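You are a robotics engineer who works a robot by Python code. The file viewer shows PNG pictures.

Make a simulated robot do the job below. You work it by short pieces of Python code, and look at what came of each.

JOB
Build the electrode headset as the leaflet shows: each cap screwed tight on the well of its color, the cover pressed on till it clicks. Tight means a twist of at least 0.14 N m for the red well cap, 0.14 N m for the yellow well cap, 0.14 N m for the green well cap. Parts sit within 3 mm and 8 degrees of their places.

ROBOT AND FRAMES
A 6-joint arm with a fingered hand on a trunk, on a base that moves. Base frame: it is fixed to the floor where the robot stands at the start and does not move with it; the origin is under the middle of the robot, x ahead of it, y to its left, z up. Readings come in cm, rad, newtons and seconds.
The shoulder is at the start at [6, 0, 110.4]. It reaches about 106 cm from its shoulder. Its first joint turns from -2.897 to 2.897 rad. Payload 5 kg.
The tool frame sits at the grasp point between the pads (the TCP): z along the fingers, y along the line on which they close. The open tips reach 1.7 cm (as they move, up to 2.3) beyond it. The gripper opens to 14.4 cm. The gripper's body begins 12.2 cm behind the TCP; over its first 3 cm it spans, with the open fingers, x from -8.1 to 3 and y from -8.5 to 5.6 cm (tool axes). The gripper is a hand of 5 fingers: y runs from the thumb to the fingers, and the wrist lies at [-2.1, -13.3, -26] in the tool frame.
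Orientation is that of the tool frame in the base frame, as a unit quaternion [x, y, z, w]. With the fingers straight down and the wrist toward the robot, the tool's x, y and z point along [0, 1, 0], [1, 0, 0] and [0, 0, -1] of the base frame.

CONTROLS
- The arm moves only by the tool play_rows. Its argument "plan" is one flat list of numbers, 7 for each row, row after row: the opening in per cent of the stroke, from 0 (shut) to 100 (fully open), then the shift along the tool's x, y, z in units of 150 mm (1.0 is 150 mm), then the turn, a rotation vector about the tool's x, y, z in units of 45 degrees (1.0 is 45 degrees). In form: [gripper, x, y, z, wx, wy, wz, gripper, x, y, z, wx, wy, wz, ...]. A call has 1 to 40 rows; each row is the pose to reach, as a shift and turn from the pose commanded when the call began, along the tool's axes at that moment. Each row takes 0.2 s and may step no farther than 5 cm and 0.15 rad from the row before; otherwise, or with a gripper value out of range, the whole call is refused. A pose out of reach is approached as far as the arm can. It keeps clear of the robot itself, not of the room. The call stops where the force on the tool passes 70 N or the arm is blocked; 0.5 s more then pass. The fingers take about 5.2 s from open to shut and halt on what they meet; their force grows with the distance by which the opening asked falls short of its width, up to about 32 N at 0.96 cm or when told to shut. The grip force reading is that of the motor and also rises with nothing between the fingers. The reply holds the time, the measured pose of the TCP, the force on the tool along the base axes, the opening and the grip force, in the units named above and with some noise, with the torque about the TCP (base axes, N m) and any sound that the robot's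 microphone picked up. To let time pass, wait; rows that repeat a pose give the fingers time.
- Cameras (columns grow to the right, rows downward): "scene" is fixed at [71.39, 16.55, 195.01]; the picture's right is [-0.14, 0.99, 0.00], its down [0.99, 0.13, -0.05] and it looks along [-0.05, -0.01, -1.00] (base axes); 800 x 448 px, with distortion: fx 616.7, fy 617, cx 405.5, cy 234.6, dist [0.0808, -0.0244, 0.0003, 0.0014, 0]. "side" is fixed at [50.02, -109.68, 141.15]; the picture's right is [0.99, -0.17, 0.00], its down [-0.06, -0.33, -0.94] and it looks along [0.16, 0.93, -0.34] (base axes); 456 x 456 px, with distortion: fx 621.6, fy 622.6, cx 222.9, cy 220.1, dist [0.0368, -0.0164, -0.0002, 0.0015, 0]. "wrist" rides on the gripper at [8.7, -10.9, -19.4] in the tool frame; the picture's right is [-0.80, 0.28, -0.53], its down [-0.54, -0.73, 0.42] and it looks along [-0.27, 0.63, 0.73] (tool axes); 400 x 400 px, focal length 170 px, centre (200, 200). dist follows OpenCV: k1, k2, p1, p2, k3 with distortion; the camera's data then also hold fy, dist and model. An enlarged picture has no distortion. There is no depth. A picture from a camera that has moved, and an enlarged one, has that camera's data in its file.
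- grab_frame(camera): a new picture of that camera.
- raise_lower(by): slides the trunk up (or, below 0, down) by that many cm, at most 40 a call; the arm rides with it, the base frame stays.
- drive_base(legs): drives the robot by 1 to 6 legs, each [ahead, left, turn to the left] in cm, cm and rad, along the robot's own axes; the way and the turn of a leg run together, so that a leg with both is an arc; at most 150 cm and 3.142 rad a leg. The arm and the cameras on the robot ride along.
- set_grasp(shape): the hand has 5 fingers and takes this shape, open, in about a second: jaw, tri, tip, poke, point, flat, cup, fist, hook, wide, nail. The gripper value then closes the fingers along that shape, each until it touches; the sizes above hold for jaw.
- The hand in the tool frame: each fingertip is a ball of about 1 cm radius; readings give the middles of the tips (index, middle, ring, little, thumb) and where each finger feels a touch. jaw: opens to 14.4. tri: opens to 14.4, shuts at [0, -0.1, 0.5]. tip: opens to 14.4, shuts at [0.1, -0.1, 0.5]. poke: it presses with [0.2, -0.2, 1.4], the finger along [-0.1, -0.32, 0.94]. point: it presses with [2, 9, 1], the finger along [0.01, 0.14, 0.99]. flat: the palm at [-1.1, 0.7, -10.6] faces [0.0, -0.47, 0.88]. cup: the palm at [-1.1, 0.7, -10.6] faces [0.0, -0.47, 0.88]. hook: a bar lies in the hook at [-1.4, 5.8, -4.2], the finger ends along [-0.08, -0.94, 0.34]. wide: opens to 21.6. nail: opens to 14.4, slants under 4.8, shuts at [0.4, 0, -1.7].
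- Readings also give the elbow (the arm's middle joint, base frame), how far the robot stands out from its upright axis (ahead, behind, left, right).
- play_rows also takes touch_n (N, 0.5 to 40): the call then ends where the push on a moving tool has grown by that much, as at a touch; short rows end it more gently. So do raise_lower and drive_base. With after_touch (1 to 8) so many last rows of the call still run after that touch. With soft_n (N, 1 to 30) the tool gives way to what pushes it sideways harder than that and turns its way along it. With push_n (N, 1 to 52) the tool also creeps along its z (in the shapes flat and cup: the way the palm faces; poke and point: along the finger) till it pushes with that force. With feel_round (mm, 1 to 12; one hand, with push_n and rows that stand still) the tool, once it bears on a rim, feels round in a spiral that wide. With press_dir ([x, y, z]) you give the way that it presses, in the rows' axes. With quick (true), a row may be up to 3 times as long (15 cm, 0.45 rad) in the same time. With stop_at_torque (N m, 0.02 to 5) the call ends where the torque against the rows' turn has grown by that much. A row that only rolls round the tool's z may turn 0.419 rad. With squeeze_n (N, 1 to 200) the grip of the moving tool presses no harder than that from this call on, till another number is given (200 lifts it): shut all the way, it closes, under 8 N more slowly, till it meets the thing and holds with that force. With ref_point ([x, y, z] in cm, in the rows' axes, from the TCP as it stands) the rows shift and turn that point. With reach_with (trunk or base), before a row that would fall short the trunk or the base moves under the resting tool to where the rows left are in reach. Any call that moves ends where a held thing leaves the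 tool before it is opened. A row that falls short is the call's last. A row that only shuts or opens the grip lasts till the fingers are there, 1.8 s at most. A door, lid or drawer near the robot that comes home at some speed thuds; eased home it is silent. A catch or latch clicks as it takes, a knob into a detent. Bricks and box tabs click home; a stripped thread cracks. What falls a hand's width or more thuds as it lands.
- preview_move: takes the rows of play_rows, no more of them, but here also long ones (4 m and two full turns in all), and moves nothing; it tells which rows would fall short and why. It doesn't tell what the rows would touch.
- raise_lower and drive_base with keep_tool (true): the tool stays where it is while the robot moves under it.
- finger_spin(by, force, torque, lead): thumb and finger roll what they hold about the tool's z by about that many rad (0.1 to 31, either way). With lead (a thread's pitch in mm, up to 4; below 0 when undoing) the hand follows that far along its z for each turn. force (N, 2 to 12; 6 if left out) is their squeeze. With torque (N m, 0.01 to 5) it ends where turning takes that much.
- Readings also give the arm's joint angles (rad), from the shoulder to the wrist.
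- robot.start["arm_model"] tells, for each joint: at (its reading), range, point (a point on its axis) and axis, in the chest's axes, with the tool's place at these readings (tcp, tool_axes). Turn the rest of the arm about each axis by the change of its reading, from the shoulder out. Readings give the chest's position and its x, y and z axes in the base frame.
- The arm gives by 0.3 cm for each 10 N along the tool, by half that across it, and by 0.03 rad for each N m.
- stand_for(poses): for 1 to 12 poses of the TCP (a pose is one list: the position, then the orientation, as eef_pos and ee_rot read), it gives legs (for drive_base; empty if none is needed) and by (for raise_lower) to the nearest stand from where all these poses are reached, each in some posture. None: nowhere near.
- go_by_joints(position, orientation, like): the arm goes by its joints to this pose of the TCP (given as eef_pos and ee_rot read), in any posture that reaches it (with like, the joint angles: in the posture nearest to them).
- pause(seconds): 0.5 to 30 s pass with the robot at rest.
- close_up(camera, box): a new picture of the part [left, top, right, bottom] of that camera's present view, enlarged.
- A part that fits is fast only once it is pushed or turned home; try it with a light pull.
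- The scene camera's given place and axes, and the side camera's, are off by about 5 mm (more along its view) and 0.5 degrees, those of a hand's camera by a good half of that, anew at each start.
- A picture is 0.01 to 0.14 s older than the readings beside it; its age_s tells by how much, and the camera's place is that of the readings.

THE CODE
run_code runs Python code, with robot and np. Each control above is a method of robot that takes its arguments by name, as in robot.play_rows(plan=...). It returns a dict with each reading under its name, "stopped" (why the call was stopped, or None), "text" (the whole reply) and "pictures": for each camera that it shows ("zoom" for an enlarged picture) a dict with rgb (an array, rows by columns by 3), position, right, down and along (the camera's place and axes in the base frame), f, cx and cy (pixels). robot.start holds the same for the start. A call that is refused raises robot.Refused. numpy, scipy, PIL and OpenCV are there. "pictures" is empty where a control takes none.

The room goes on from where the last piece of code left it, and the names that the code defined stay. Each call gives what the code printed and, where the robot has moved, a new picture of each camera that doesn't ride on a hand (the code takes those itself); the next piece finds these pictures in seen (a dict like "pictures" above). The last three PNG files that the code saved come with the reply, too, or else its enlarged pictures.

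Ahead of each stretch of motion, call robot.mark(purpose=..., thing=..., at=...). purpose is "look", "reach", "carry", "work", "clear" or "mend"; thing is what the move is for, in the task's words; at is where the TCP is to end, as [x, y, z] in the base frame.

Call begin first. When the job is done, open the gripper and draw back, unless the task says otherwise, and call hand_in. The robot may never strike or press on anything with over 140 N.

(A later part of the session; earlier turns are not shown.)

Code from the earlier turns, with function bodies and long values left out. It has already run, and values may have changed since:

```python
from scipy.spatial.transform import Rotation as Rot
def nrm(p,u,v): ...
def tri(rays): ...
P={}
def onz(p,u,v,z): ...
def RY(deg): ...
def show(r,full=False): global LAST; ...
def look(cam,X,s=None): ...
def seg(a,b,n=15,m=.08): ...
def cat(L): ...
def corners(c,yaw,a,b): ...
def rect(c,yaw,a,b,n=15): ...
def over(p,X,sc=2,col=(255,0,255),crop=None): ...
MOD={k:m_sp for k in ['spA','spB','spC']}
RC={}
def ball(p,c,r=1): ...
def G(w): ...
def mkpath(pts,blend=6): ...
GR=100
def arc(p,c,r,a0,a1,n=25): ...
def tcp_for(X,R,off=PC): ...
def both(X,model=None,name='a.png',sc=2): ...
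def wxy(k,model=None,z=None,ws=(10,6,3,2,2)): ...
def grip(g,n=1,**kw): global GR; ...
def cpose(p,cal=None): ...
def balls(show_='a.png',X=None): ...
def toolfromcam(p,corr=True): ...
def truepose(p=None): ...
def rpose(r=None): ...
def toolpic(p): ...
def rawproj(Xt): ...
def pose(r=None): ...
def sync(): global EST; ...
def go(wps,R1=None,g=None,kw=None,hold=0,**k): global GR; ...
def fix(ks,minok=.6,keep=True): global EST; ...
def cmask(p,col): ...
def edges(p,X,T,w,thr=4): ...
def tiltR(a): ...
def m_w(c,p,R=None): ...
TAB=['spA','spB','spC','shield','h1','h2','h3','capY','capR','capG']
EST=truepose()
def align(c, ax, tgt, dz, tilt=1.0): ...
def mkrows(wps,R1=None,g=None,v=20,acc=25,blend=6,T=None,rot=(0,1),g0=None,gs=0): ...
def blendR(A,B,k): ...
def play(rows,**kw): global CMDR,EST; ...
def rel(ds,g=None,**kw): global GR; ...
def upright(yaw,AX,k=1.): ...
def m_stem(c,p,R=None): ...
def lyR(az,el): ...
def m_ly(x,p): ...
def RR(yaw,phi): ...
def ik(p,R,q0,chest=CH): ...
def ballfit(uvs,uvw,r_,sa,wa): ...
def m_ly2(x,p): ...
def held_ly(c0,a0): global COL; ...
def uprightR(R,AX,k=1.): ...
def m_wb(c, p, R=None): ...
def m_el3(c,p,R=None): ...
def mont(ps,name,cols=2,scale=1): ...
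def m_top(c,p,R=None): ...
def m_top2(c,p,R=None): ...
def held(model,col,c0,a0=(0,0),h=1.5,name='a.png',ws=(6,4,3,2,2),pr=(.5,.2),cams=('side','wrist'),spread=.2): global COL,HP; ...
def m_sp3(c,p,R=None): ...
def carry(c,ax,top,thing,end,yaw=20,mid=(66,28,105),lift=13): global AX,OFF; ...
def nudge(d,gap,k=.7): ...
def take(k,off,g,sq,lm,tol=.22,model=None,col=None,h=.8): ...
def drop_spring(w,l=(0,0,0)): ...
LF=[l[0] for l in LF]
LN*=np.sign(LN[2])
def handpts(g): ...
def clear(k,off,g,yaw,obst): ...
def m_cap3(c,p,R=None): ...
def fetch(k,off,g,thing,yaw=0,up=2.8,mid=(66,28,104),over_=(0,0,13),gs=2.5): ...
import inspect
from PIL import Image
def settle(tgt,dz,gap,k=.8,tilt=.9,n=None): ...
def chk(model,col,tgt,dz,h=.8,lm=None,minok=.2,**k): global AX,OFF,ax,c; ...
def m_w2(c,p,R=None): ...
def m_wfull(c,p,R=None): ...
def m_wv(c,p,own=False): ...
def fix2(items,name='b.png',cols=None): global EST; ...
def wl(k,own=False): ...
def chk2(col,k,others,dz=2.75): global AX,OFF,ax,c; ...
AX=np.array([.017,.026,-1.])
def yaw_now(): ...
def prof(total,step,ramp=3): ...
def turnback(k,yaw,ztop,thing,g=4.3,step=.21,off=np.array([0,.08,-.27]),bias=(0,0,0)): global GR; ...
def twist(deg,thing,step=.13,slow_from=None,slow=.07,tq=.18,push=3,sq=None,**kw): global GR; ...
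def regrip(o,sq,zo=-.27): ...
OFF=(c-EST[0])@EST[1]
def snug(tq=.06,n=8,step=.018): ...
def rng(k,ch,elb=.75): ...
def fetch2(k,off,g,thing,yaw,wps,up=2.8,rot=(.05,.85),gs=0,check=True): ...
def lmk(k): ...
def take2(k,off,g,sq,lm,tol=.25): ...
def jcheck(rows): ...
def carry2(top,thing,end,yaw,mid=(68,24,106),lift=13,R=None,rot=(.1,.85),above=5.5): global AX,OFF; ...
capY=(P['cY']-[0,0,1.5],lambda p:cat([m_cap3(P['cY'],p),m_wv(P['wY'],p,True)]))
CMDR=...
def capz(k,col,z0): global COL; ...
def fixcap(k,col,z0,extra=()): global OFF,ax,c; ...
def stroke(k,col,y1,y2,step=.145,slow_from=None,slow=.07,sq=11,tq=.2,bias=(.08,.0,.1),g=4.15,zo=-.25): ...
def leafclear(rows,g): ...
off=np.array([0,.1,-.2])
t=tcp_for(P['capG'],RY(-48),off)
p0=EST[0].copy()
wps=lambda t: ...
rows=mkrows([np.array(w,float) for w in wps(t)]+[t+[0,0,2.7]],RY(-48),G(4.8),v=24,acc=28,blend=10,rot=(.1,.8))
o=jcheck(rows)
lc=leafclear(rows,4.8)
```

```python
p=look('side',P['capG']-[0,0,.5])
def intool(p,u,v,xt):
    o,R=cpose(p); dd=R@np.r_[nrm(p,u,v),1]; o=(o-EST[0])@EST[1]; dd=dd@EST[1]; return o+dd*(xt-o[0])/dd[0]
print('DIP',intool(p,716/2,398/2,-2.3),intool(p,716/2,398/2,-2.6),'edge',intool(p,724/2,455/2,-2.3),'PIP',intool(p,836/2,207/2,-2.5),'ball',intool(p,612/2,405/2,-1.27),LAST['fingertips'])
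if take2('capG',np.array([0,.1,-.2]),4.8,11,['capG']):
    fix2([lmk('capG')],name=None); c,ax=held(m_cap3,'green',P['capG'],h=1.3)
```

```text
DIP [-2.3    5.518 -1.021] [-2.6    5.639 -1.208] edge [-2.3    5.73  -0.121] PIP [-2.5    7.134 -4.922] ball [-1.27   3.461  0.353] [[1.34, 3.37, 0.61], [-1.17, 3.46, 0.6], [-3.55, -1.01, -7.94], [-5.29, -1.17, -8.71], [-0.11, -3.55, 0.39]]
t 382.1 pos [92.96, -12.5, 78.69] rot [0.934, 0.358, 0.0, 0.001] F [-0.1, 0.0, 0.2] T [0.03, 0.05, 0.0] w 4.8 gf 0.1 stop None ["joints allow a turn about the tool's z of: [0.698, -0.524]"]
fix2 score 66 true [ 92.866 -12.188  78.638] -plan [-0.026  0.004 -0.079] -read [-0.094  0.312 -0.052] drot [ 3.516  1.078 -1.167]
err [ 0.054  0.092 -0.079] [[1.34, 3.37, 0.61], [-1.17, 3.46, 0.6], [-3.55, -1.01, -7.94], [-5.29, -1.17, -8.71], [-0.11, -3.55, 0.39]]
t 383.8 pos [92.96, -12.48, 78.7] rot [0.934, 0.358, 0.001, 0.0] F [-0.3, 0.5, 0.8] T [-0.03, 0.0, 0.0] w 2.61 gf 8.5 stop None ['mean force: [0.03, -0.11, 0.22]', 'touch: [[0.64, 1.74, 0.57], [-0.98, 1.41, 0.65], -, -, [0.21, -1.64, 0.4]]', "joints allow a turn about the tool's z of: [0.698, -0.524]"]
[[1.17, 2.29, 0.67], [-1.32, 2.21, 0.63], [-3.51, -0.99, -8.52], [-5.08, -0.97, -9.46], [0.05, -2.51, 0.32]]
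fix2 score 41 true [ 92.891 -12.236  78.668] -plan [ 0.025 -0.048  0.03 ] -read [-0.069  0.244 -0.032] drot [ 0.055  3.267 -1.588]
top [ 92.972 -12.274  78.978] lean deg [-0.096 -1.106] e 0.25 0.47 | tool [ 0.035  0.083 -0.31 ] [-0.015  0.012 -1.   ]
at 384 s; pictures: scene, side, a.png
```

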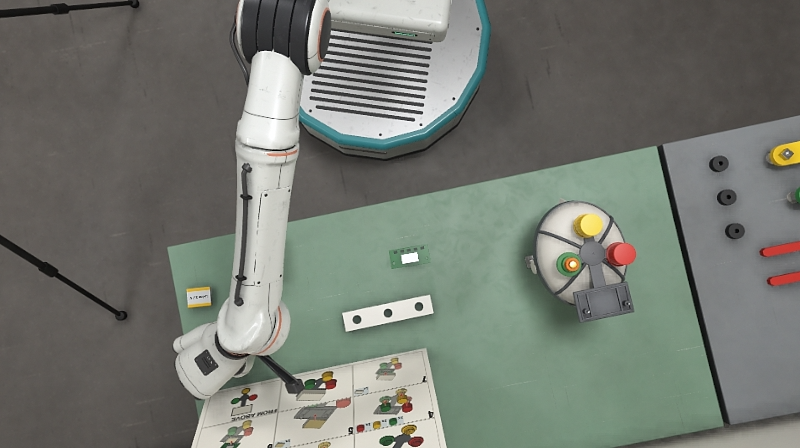

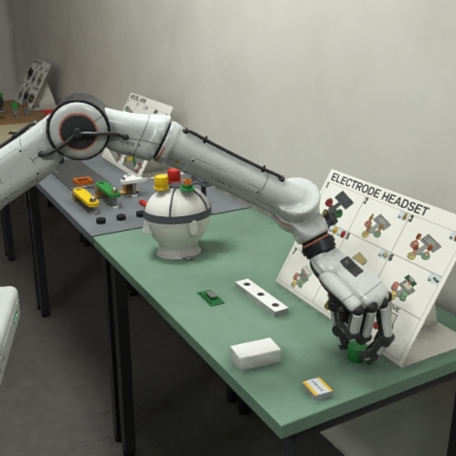

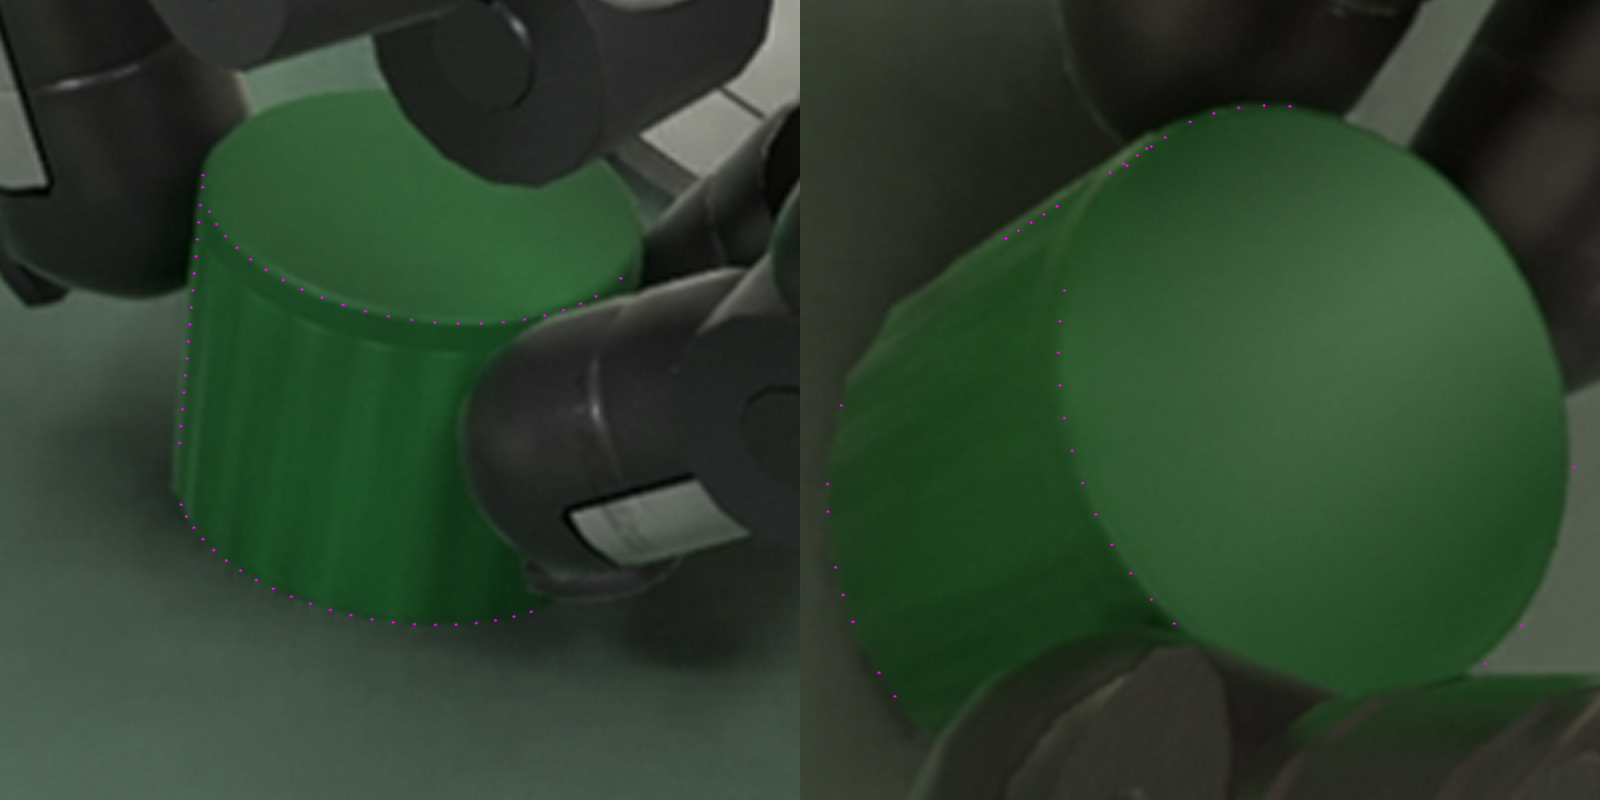

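```python
def carry2(top,thing,end,yaw,mid=(68,24,106),lift=(0,0,13),R=None,rot=(.1,.85),above=5.5,g=3):
    global OFF,AX
    OFF=(c-EST[0])@EST[1]; AX=ax@EST[1]; R=upright(yaw,AX) if R is None else R; hov=tcp_for(top,R,OFF); p0=EST[0]
    wps=[p0+lift,np.array(mid,float),hov+[0,0,above],hov]; k=dict(v=24,acc=26,blend=10,rot=rot)
    rows=mkrows(wps,R,GR,**k); o=jcheck(rows); lc=leafclear(rows,g); print('leaf',lc); assert o['q6min']>.15 and o['err']<.3 and lc>1.5 and len(rows)<=40
    robot.mark(purpose='carry',thing=thing,at=(hov-[0,0,end]).tolist()); return go(wps,R,**k)
TAB.remove('capG'); W_=P['wG']
ax=EST[1]@np.array([-.003,.008,-1.]); ax/=np.linalg.norm(ax); c=EST[0]+EST[1]@np.array([-.01,.12,-.28])
carry2(W_+[-.15,0,1.42+.6+2.75],'green well cap',2.4,118,mid=(70,20,106),lift=(-2,0,13),rot=(.1,.9))
capR=(P['cR']-[0,0,1.5],lambda p:cat([m_cap3(P['cR'],p),m_wv(P['wR'],p,True)]))
d=chk2('green','wG',[capY,capR])
```

```text
{'n': 34, 'q6min': np.float64(0.68), 'elbmin': np.float64(0.71), 'step': array([0.05, 0.1 , 0.  , 0.16, 0.14, 0.14, 0.22]), 'err': np.float64(0.01)}
leaf 2.3864181309044126
t 391.7 pos [67.62, 42.71, 100.8] rot [-0.24, 0.971, 0.004, 0.0] F [-0.5, 0.8, -0.6] T [0.02, -0.06, -0.04] w 2.68 gf 11.5 stop None ['touch: [[0.79, 1.58, 0.46], [-1.05, 1.53, 0.41], -, -, [0.11, -1.65, 0.47]]', "joints allow a turn about the tool's z of: [3.142, -0.175]"]
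fix2 score 216 true [ 67.626  42.738 100.67 ] -plan [ 0.251 -0.041  0.078] -read [ 0.006  0.028 -0.13 ] drot [ 0.403 -3.296 -3.678]
top [ 67.584  42.849 100.94 ] lean deg [ 0.239 -0.021] e 0.33 0.5 | tool [-0.016  0.119 -0.269] [-0.009  0.004 -1.   ]
TO GO [-0.095  0.037 -2.087]
at 392 s; pictures: scene, side, a.png
```

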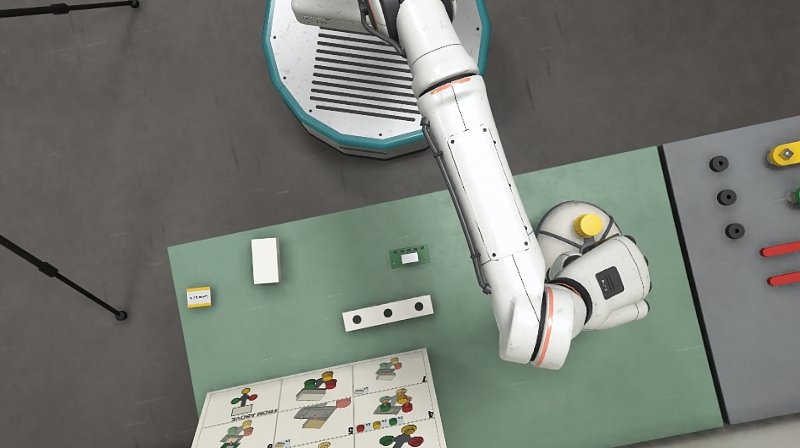

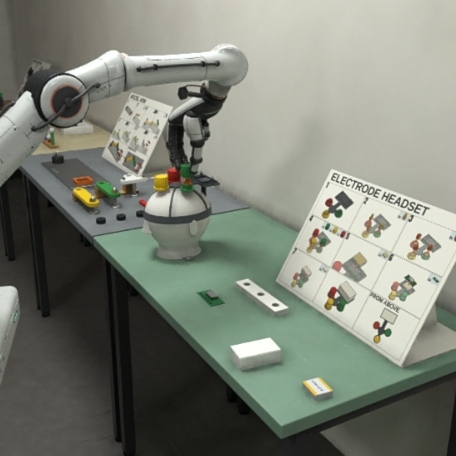

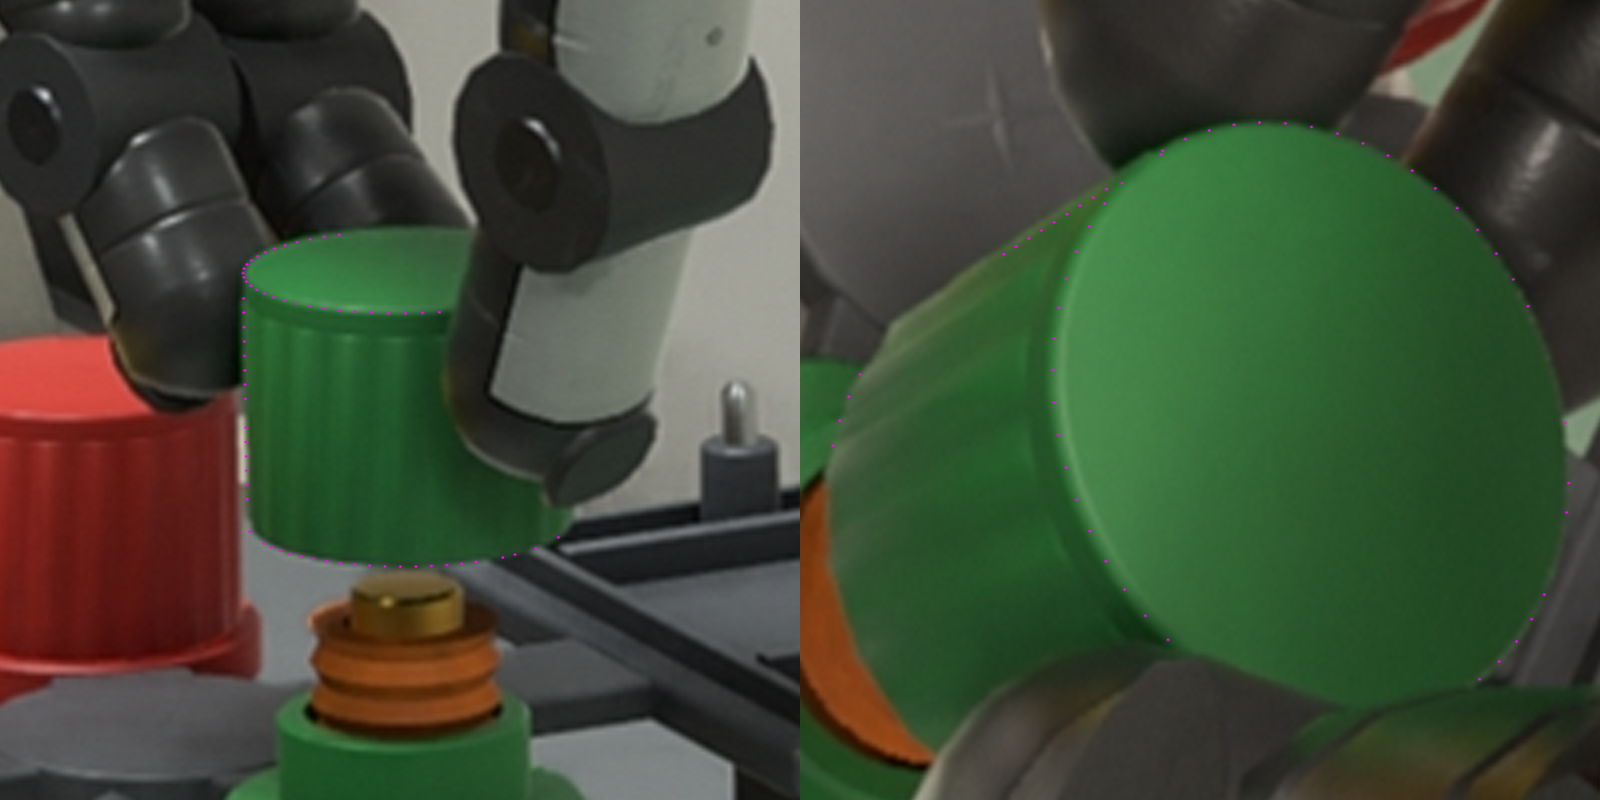

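```python
nudge(np.array([0.0,.08,d[2]]),.18,k=1)
d=chk2('green','wG',[capY,capR])
```

```text
t 393.7 pos [67.8, 42.67, 98.74] rot [-0.24, 0.971, 0.004, 0.0] F [0.7, 0.0, -0.1] T [-0.02, 0.02, 0.0] w 2.68 gf 11.1 stop None ['touch: [[0.82, 1.65, 0.47], [-1.02, 1.49, 0.47], -, -, [0.12, -1.6, 0.43]]', "joints allow a turn about the tool's z of: [3.316, -0.175]"]
fix2 score 184 true [67.793 42.734 98.633] -plan [ 0.166 -0.084 -0.13 ] -read [-0.007  0.064 -0.107] drot [-0.692 -1.489 -3.08 ]
top [67.745 42.803 98.957] lean deg [0.288 0.005] e 0.27 0.54 | tool [ 0.009  0.085 -0.324] [-0.007  0.004 -1.   ]
TO GO [-0.253  0.084 -0.104]
at 394 s; pictures: scene, side, a.png
```

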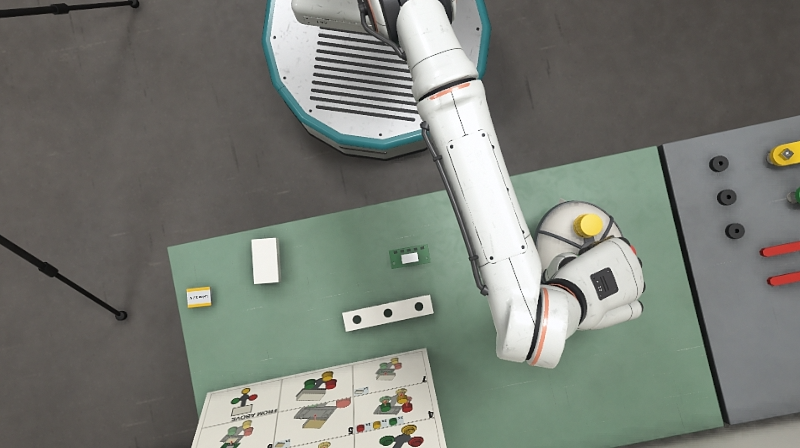

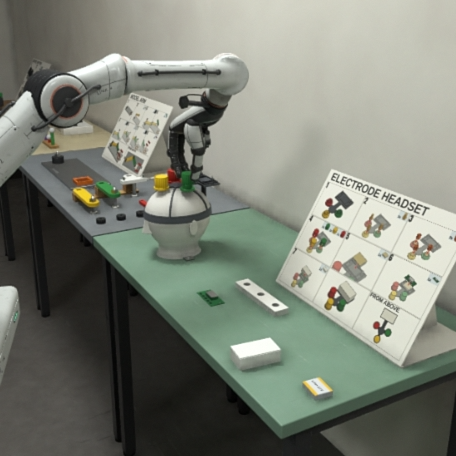

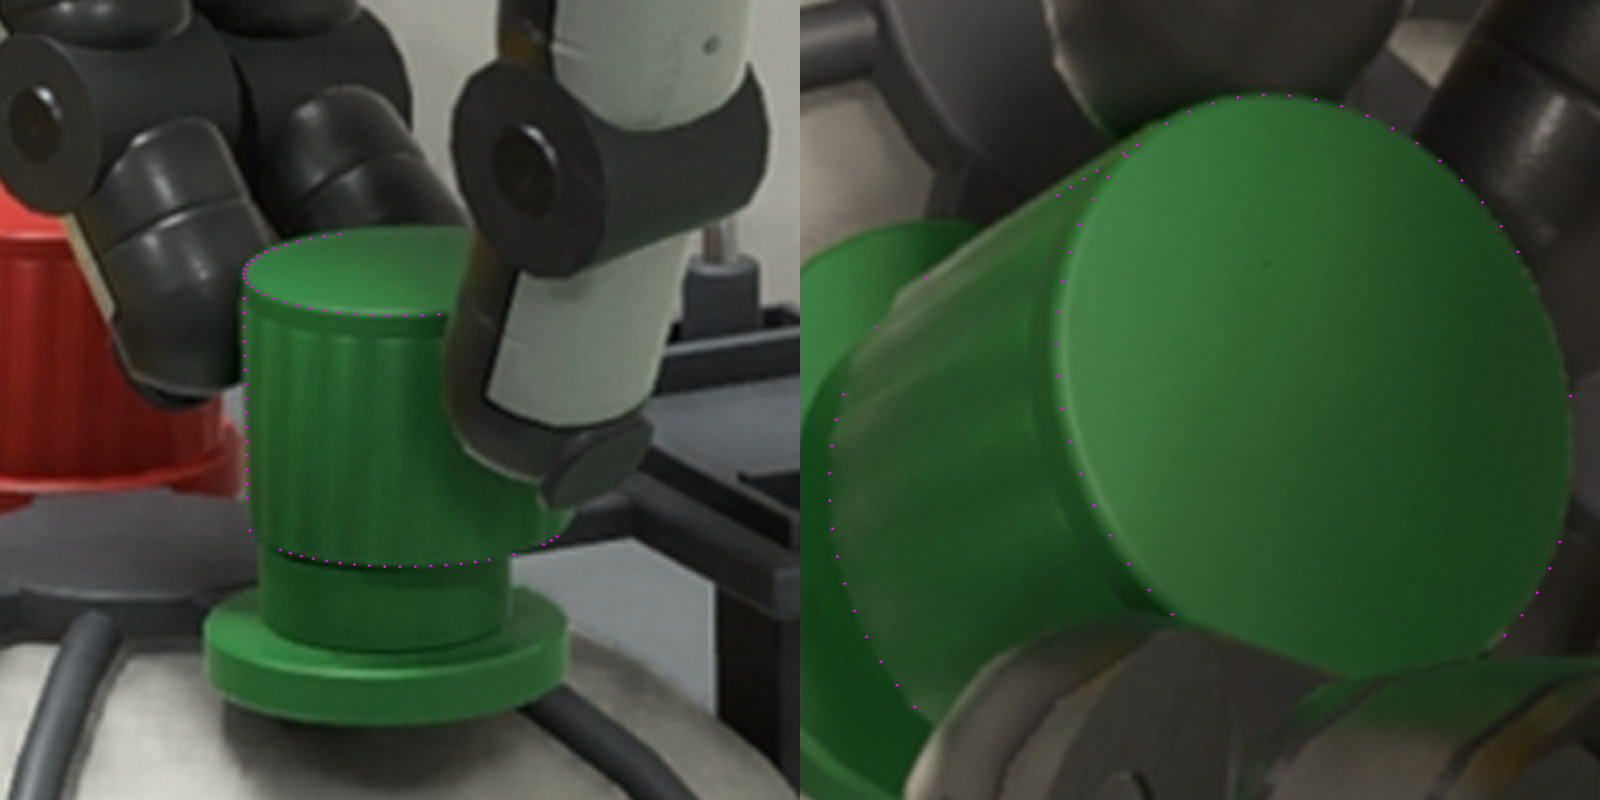

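```python
s=np.r_[d[:2]*[.75,1.1],0]
r=rel([s*.5,s,s+[0,0,-.1],s+[0,0,-.25],s+[0,0,-.42],s+[0,0,-.58],s+[0,0,-.74],s+[0,0,-.9]],touch_n=3)
d=chk2('green','wG',[capY,capR])
if d[2]>.3 and np.linalg.norm(d[:2])<.08:
    CMDR=blendR(CMDR,EST[1],.6)
    r=twist(184,'green well cap',step=.145)
    fixcap('wG','green',c[2]-.1)
```

```text
t 395.9 pos [67.62, 42.74, 98.27] rot [-0.24, 0.971, 0.004, 0.0] F [0.9, 0.1, 1.2] T [0.02, 0.02, -0.02] w 2.61 gf 11.0 stop stopped in row 8: the force on the tool changed by as much as was asked; the commanded pose now lies on the row's line, as far along as the tool got ['touch: [[0.65, 1.69, 0.49], [-0.89, 1.58, 0.48], -, -, [0.08, -1.73, 0.45]]', "joints allow a turn about the tool's z of: [3.316, -0.349]", "stopped in row 8: the force on the tool changed by as much as was asked; the commanded pose now lies on the row's line, as far along as the tool got"]
fix2 score 176 true [67.526 42.827 98.142] -plan [ 0.047  0.1   -0.045] -read [-0.094  0.087 -0.128] drot [ 0.67  -3.019 -3.298]
top [67.467 42.881 98.472] lean deg [0.402 0.15 ] e 0.39 0.57 | tool [ 0.026  0.078 -0.329] [-0.012  0.006 -1.   ]
TO GO [0.03  0.013 0.381]
t 401.5 pos [67.64, 42.88, 98.09] rot [0.979, 0.205, 0.0, 0.002] F [-3.1, -1.2, 1.8] T [0.03, 0.01, 0.04] w 2.73 gf 11.1 stop None ['touch: [[0.77, 1.62, 0.53], [-0.9, 1.5, 0.51], -, -, [0.21, -1.72, 0.41]]', "joints allow a turn about the tool's z of: [0.0, -3.491]"]
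25 rows; yaw 117.57954392130821 -> -66.3720259828479 tips [[1.23, 2.18, 0.45], [-1.16, 2.23, 0.53], [-3.56, -0.67, -9.28], [-5.24, -0.87, -9.99], [0.13, -2.47, 0.39]]
cap side fit [-0.032 98.365] 38
fix2 score 72 true [67.44  42.948 98.033] -plan [-0.23   0.129 -0.051] -read [-0.2    0.068 -0.057] drot [-0.42   1.402 -2.101]
cap in tool [ 0.01   0.072 -0.332]
at 401 s; pictures: scene, side, a.png
```

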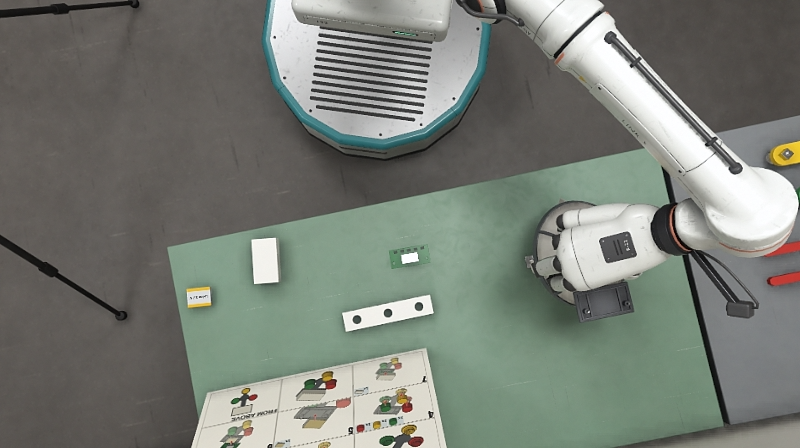

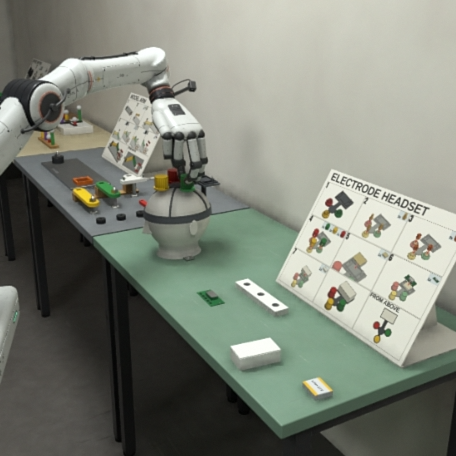

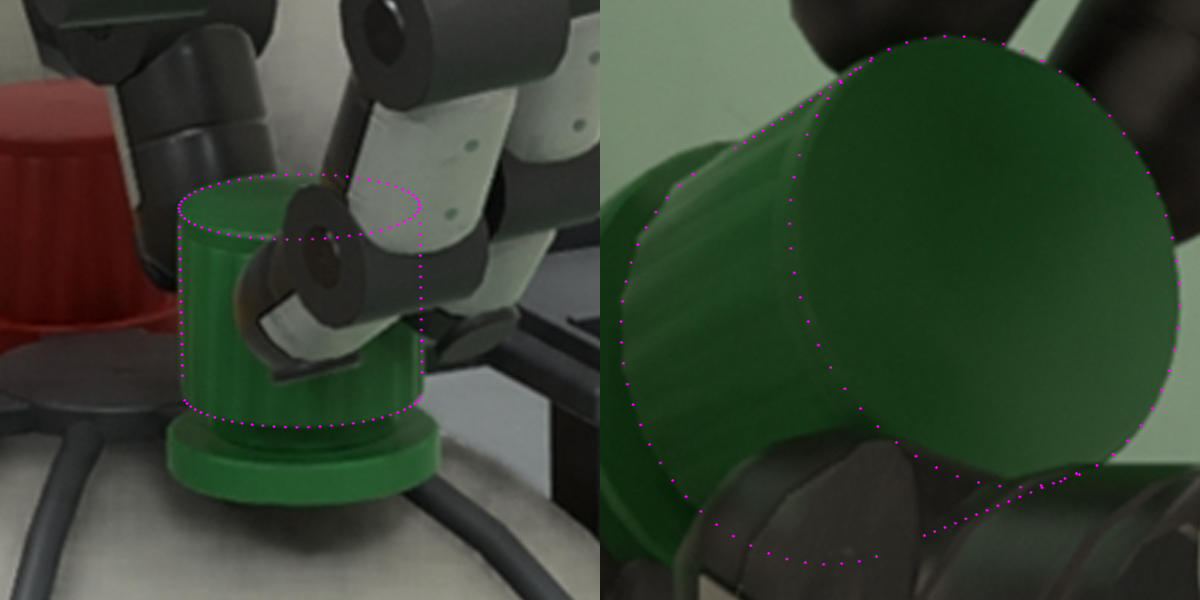

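```python
exec(inspect.getsource(turnback).replace("        rows.append([GR,*(d*b","        if rv[2]*t<0: rv=rv*(1-2*np.pi/np.linalg.norm(rv))\n        rows.append([GR,*(d*b"))
for i in range(3):
    if not stroke('wG','green',121,-66,bias=(.04,.05,.1),zo=-.22): break
```

```text
d [-0.     0.044  0.267] tilt [0.004 0.002 0.   ]
t 407.6 pos [67.58, 42.79, 98.23] rot [-0.268, 0.964, 0.001, 0.0] F [0.0, -0.1, -0.1] T [-0.03, -0.02, 0.01] w 4.04 gf 0.0 stop None ["joints allow a turn about the tool's z of: [3.316, -0.175]"]
cap side fit [-0.027 98.37 ] 50
fix2 score 86 true [67.481 42.819 98.21 ] -plan [ 0.041 -0.173 -0.09 ] -read [-0.099  0.029 -0.02 ] drot [ 0.882 -1.546 -2.265]
cap in tool [-0.033  0.06  -0.16 ]
t 409.1 pos [67.63, 42.82, 98.19] rot [-0.266, 0.964, 0.0, -0.002] F [-0.4, 0.2, -0.2] T [0.05, 0.02, -0.02] w 2.49 gf 7.7 stop None ['mean force: [-0.27, 0.33, 0.01]', 'touch: [[0.9, 1.5, 0.6], [-0.83, 1.5, 0.45], -, -, [0.05, -1.71, 0.35]]', "joints allow a turn about the tool's z of: [3.316, -0.175]"]
t 414.5 pos [67.58, 42.82, 98.04] rot [0.978, 0.208, 0.003, 0.001] F [-1.7, 1.0, 4.8] T [0.03, 0.01, 0.04] w 2.3 gf 10.9 stop None ['touch: [[0.83, 1.39, 0.59], [-0.83, 1.49, 0.54], -, -, [-0.03, -1.66, 0.41]]', "joints allow a turn about the tool's z of: [0.0, -3.491]"]
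25 rows; yaw 120.94320415673883 -> -65.96337662545908 tips [[1.29, 1.99, 0.64], [-1.25, 2.11, 0.51], [-3.62, -0.71, -9.35], [-5.19, -0.67, -9.97], [0.02, -2.57, 0.36]]
cap side fit [-0.038 98.265] 38
fix2 score 69 true [67.535 42.907 97.99 ] -plan [-0.091  0.117 -0.027] -read [-0.045  0.087 -0.05 ] drot [-0.112 -0.17  -0.013]
cap in tool [-0.059 -0.004 -0.276]
d [-0.075  0.118  0.299] tilt [ 0.003 -0.006  0.   ]
t 420.6 pos [67.51, 42.95, 98.03] rot [-0.268, 0.963, 0.001, -0.001] F [0.8, -0.7, -0.2] T [-0.03, -0.01, 0.04] w 4.41 gf 0.2 stop None ["joints allow a turn about the tool's z of: [3.316, -0.175]"]
cap side fit [-0.035 98.269] 45
fix2 score 94 true [67.382 42.915 98.024] -plan [-0.078 -0.11  -0.265] -read [-0.128 -0.035 -0.006] drot [ 2.03  -2.31  -2.119]
cap in tool [-0.068 -0.073 -0.245]
t 422.3 pos [67.42, 42.92, 98.0] rot [-0.266, 0.964, 0.0, -0.003] F [-2.0, 1.8, -0.3] T [0.03, -0.01, -0.03] w 2.65 gf 8.0 stop None ['mean force: [-0.36, 0.79, 0.08]', 'touch: [[0.87, 1.28, 0.55], [-0.7, 1.37, 0.46], -, -, [-0.17, -1.93, 0.29]]', "joints allow a turn about the tool's z of: [3.316, -0.175]"]
t 427.7 pos [67.66, 42.8, 97.85] rot [0.978, 0.21, 0.005, 0.003] F [2.7, -3.3, 4.8] T [-0.06, 0.0, -0.01] w 2.9 gf 10.7 stop None ['touch: [[0.92, 1.36, 0.55], [-0.83, 1.51, 0.51], -, -, [-0.09, -1.85, 0.33]]', "joints allow a turn about the tool's z of: [0.0, -3.491]"]
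25 rows; yaw 120.98244364314864 -> -65.71955409350461 tips [[1.19, 1.96, 0.49], [-1.22, 2.07, 0.54], [-3.46, -0.65, -9.29], [-5.2, -0.75, -9.97], [-0.01, -2.63, 0.26]]
cap side fit [ 0.009 98.165] 32
fix2 score 79 true [67.595 42.888 97.736] -plan [-0.105  0.18  -0.086] -read [-0.065  0.088 -0.114] drot [-0.345 -0.636  0.875]
cap in tool [-0.103 -0.043 -0.43 ]
d [-0.069  0.072  0.453] tilt [ 0.009 -0.009  0.   ]
t 433.4 pos [67.22, 42.95, 98.17] rot [-0.267, 0.964, 0.004, -0.004] F [-0.5, 0.5, -1.4] T [-0.03, -0.02, 0.0] w 4.42 gf 0.1 stop None ["joints allow a turn about the tool's z of: [3.316, -0.175]"]
cap side fit [-0.04  98.166] 43
fix2 score 93 true [67.211 42.952 98.078] -plan [-0.315 -0.008 -0.111] -read [-0.009  0.002 -0.092] drot [ 3.094 -3.088 -2.447]
cap in tool [-0.196 -0.192 -0.09 ]
t 435.6 pos [67.63, 42.89, 97.8] rot [-0.266, 0.964, 0.003, -0.005] F [-1.2, -0.1, 0.4] T [0.01, 0.0, -0.01] w 3.03 gf 8.9 stop None ['touch: [[0.87, 1.41, 0.51], [-0.79, 1.46, 0.49], -, -, [-0.04, -1.8, 0.28]]', "joints allow a turn about the tool's z of: [3.316, -0.175]"]
t 440.9 pos [67.57, 42.92, 97.61] rot [0.978, 0.207, 0.007, 0.002] F [-0.1, -1.5, 3.9] T [0.04, 0.0, 0.04] w 2.91 gf 11.3 stop None ['touch: [[0.91, 1.42, 0.49], [-0.81, 1.46, 0.54], -, -, [-0.09, -1.69, 0.26]]', "joints allow a turn about the tool's z of: [0.0, -3.491]"]
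25 rows; yaw 120.82311232151821 -> -66.11089882595637 tips [[1.2, 2.11, 0.57], [-1.35, 2.06, 0.51], [-3.52, -0.76, -9.26], [-5.15, -0.79, -10.04], [-0.05, -2.61, 0.39]]
cap side fit [-0.044 98.067] 32
fix2 score 85 true [67.517 42.907 97.639] -plan [-0.091  0.03   0.028] -read [-0.053 -0.013  0.029] drot [ 2.235  0.611 -1.172]
cap in tool [-0.038  0.004 -0.429]
at 441 s; pictures: scene, side, a.png
```

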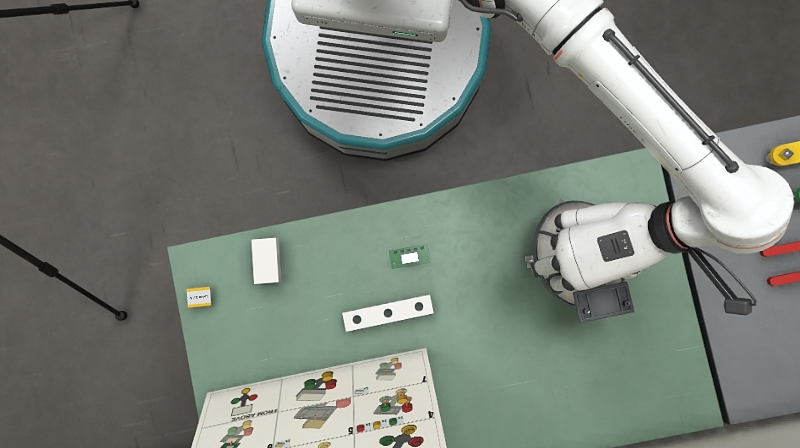

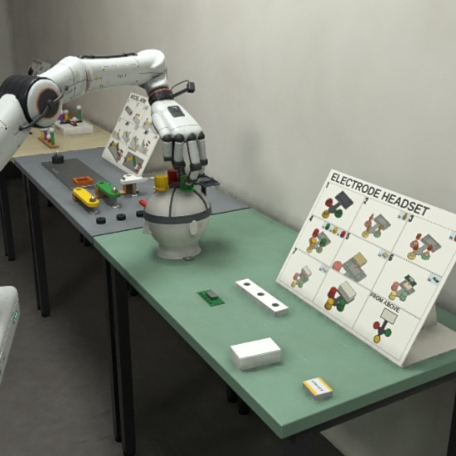

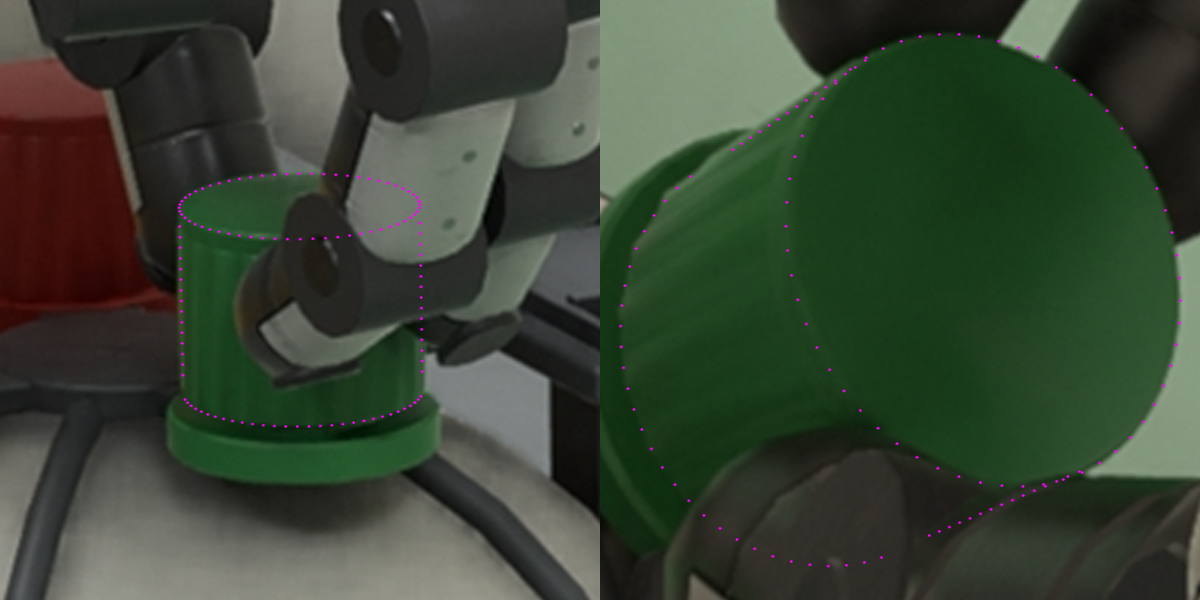

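```python
if stroke('wG','green',121,-66,bias=(.14,.0,.1),zo=-.22,g=4.05):
    stroke('wG','green',111,-66,bias=(.14,.0,.1),zo=-.22,g=4.05,step=.14,slow_from=135,slow=.05,tq=.23,sq=12)
```

```text
d [0.067 0.031 0.425] tilt [ 0.005 -0.013  0.   ]
t 446.2 pos [67.64, 42.75, 97.78] rot [-0.267, 0.964, 0.0, -0.004] F [-1.0, 0.3, -0.2] T [0.02, -0.02, -0.05] w 4.27 gf 0.0 stop None ["joints allow a turn about the tool's z of: [3.316, -0.175]"]
cap side fit [-0.037 98.071] 43
fix2 score 90 true [67.506 42.862 97.802] -plan [-0.078 -0.076 -0.261] -read [-0.134  0.112  0.022] drot [ 1.628 -3.358 -1.362]
cap in tool [ 0.012  0.036 -0.269]
t 447.8 pos [67.67, 42.71, 97.73] rot [-0.265, 0.964, 0.0, -0.004] F [1.6, -1.5, -0.3] T [0.01, 0.01, 0.05] w 2.69 gf 10.8 stop None ['mean force: [0.38, -0.21, 0.07]', 'touch: [[0.82, 1.47, 0.62], [-0.82, 1.57, 0.46], -, -, [-0.02, -1.75, 0.35]]', "joints allow a turn about the tool's z of: [3.316, -0.175]"]
t 453.1 pos [67.59, 42.77, 97.72] rot [0.978, 0.21, 0.004, -0.003] F [-1.0, -0.7, 3.5] T [-0.01, -0.02, 0.01] w 2.6 gf 10.8 stop None ['touch: [[0.96, 1.51, 0.58], [-0.76, 1.56, 0.62], -, -, [-0.08, -1.67, 0.33]]', "joints allow a turn about the tool's z of: [0.175, -3.491]"]
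25 rows; yaw 120.88428780677687 -> -65.75286409921249 tips [[1.27, 2.21, 0.61], [-1.19, 2.25, 0.52], [-3.56, -0.62, -9.28], [-5.32, -0.73, -10.02], [-0.01, -2.65, 0.34]]
cap side fit [-0.025 97.952] 41
fix2 score 73 true [67.452 42.964 97.532] -plan [-0.18   0.215 -0.07 ] -read [-0.138  0.194 -0.188] drot [ 0.642  1.755 -0.942]
cap in tool [-0.005  0.079 -0.42 ]
d [ 0.118 -0.015  0.405] tilt [-0.005 -0.008  0.   ]
t 458.1 pos [67.64, 42.78, 97.95] rot [-0.182, 0.983, -0.003, 0.001] F [0.1, 0.1, 0.7] T [0.01, -0.03, 0.02] w 3.84 gf 0.1 stop None ["joints allow a turn about the tool's z of: [3.142, -0.349]"]
cap side fit [-0.022 97.961] 42
fix2 score 105 true [67.597 42.83  97.884] -plan [ 0.027 -0.119 -0.053] -read [-0.043  0.05  -0.066] drot [-0.45  -2.854 -1.164]
cap in tool [ 0.091  0.095 -0.078]
t 459.4 pos [67.7, 42.71, 97.88] rot [-0.179, 0.984, -0.004, -0.003] F [0.3, 1.0, -0.4] T [0.04, -0.01, -0.03] w 2.52 gf 9.4 stop None ['mean force: [-0.64, 0.54, 0.13]', 'touch: [[1.05, 1.59, 0.57], [-0.68, 1.62, 0.48], -, -, [-0.08, -1.66, 0.42]]', "joints allow a turn about the tool's z of: [3.142, -0.349]"]
t 466.9 pos [67.54, 42.99, 97.66] rot [0.945, 0.326, 0.001, 0.001] F [-3.2, -0.9, 0.4] T [0.01, 0.02, 0.21] w 2.51 gf 12.2 stop stopped in row 28: the torque grew by the amount asked; the commanded pose is now the measured one ['touch: [[0.96, 1.42, 0.49], [-0.86, 1.5, 0.54], -, -, [-0.12, -1.63, 0.45]]', "joints allow a turn about the tool's z of: [0.349, -3.316]", 'stopped in row 28: the torque grew by the amount asked; the commanded pose is now the measured one']
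32 rows; yaw 110.9109188523983 -> -51.87229833997181 tips [[1.34, 2.01, 0.61], [-1.34, 2.22, 0.48], [-3.56, -0.64, -9.27], [-5.22, -0.8, -10.01], [-0.09, -2.46, 0.42]]
cap side fit [-0.05  97.832] 30
fix2 score 63 true [67.49  42.962 97.538] -plan [-0.166  0.067 -0.064] -read [-0.05  -0.028 -0.122] drot [0.504 0.114 1.096]
cap in tool [-0.056  0.052 -0.294]
at 467 s; pictures: scene, side, a.png
```

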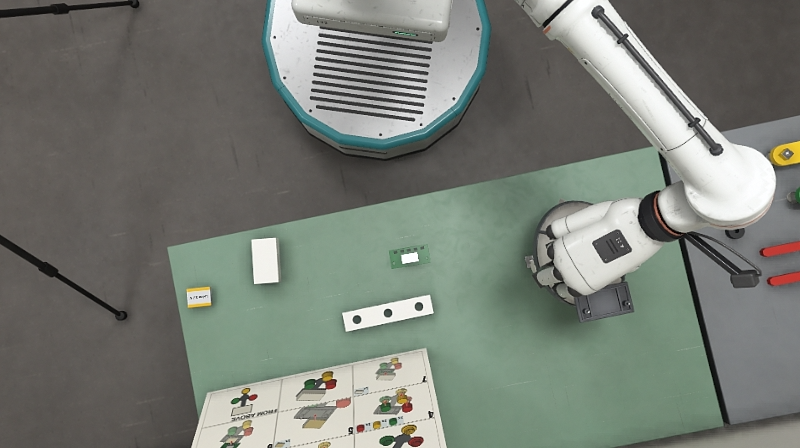

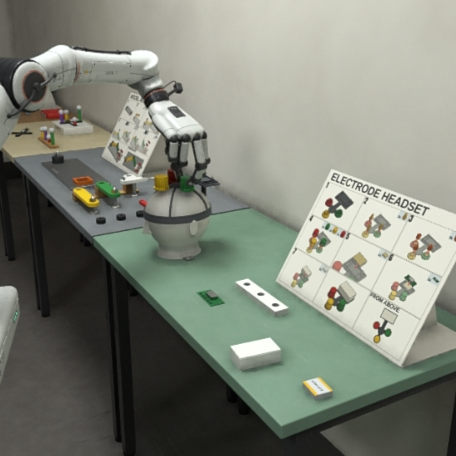

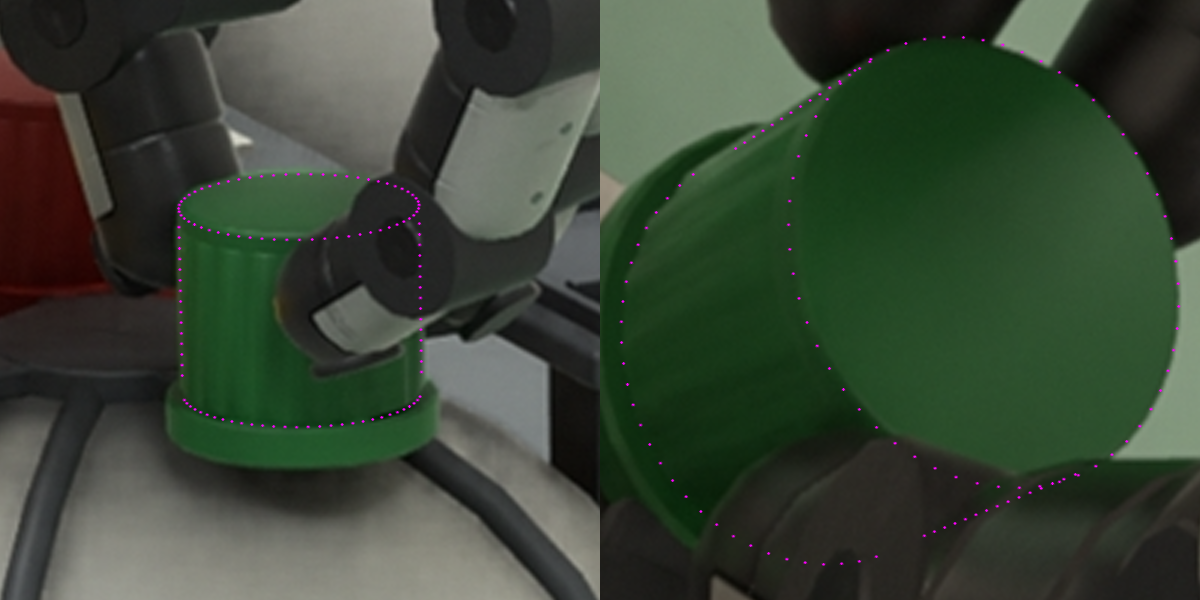

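```python
P['cG']=np.r_[P['wG'][:2],97.86]
print({k:P[k] for k in P}, RC)
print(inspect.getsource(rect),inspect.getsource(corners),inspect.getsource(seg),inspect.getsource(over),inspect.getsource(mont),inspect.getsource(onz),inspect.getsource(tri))
pw=look('wrist',P['rim'],s=80); ps=look('side',P['rim']); pc=look('scene',P['rim'])
TW1=pw
Image.fromarray(pw['rgb']).resize((1200,1200),Image.BICUBIC).save('a.png')
Image.fromarray(ps['rgb']).resize((1368,1368),Image.BICUBIC).save('b.png')
Image.fromarray(pc['rgb']).resize((1600,896),Image.BICUBIC).save('c.png')
```

```text
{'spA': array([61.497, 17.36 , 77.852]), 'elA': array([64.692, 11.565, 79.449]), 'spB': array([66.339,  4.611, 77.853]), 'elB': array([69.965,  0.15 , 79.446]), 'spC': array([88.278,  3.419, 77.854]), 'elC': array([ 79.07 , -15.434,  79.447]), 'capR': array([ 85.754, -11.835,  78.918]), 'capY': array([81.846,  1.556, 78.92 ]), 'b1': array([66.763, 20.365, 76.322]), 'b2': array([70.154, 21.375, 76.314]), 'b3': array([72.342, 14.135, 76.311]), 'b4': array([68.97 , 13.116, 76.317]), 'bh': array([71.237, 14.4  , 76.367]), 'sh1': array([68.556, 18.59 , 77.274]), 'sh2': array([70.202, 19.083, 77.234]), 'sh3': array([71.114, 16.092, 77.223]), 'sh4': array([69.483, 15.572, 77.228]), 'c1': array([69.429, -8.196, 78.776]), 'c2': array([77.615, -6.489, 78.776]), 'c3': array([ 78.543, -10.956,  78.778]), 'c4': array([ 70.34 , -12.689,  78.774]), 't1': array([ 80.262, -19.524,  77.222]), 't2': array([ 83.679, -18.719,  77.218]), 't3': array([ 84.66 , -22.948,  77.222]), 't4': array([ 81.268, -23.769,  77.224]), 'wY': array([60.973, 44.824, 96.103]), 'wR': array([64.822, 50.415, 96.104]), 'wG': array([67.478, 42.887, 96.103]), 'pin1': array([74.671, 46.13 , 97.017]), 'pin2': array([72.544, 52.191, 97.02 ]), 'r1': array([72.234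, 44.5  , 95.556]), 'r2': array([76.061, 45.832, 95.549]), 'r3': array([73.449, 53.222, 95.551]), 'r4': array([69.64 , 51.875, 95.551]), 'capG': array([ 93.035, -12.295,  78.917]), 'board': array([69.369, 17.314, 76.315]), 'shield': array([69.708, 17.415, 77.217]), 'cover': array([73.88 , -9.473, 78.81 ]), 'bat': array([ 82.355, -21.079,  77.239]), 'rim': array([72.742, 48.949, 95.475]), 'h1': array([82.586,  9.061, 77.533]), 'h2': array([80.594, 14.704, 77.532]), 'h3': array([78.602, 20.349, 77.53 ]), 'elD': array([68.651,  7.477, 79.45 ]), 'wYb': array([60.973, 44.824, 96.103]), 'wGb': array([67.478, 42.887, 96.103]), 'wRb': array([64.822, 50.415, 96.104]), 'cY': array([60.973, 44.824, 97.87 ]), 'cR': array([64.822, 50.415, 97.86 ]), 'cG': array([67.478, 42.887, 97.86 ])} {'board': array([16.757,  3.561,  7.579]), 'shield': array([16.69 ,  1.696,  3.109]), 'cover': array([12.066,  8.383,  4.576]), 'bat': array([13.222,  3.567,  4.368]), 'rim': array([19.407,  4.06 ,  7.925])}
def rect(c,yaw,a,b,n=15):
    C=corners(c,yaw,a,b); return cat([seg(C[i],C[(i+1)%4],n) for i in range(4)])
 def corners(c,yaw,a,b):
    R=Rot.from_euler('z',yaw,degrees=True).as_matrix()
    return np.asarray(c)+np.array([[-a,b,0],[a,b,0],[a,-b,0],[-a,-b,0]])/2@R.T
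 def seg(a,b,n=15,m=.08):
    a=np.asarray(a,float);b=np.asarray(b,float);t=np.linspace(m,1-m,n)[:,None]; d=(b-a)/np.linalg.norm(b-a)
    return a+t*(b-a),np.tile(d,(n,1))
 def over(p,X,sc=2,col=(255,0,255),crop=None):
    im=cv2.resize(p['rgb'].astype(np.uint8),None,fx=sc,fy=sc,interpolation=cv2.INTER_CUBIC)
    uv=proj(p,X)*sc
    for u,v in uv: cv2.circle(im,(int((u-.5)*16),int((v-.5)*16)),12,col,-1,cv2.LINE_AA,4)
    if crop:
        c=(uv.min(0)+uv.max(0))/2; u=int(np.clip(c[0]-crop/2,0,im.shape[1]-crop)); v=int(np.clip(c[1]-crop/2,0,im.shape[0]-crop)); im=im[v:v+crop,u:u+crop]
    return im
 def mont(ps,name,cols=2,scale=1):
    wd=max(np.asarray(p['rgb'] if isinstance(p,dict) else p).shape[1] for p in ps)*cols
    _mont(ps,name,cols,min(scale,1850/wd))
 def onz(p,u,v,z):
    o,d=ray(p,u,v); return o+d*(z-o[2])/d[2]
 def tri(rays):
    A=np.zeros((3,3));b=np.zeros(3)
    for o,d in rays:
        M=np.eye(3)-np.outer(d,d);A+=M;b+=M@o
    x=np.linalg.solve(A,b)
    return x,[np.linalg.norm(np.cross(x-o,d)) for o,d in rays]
at 467 s; pictures: a.png, b.png, c.png
```

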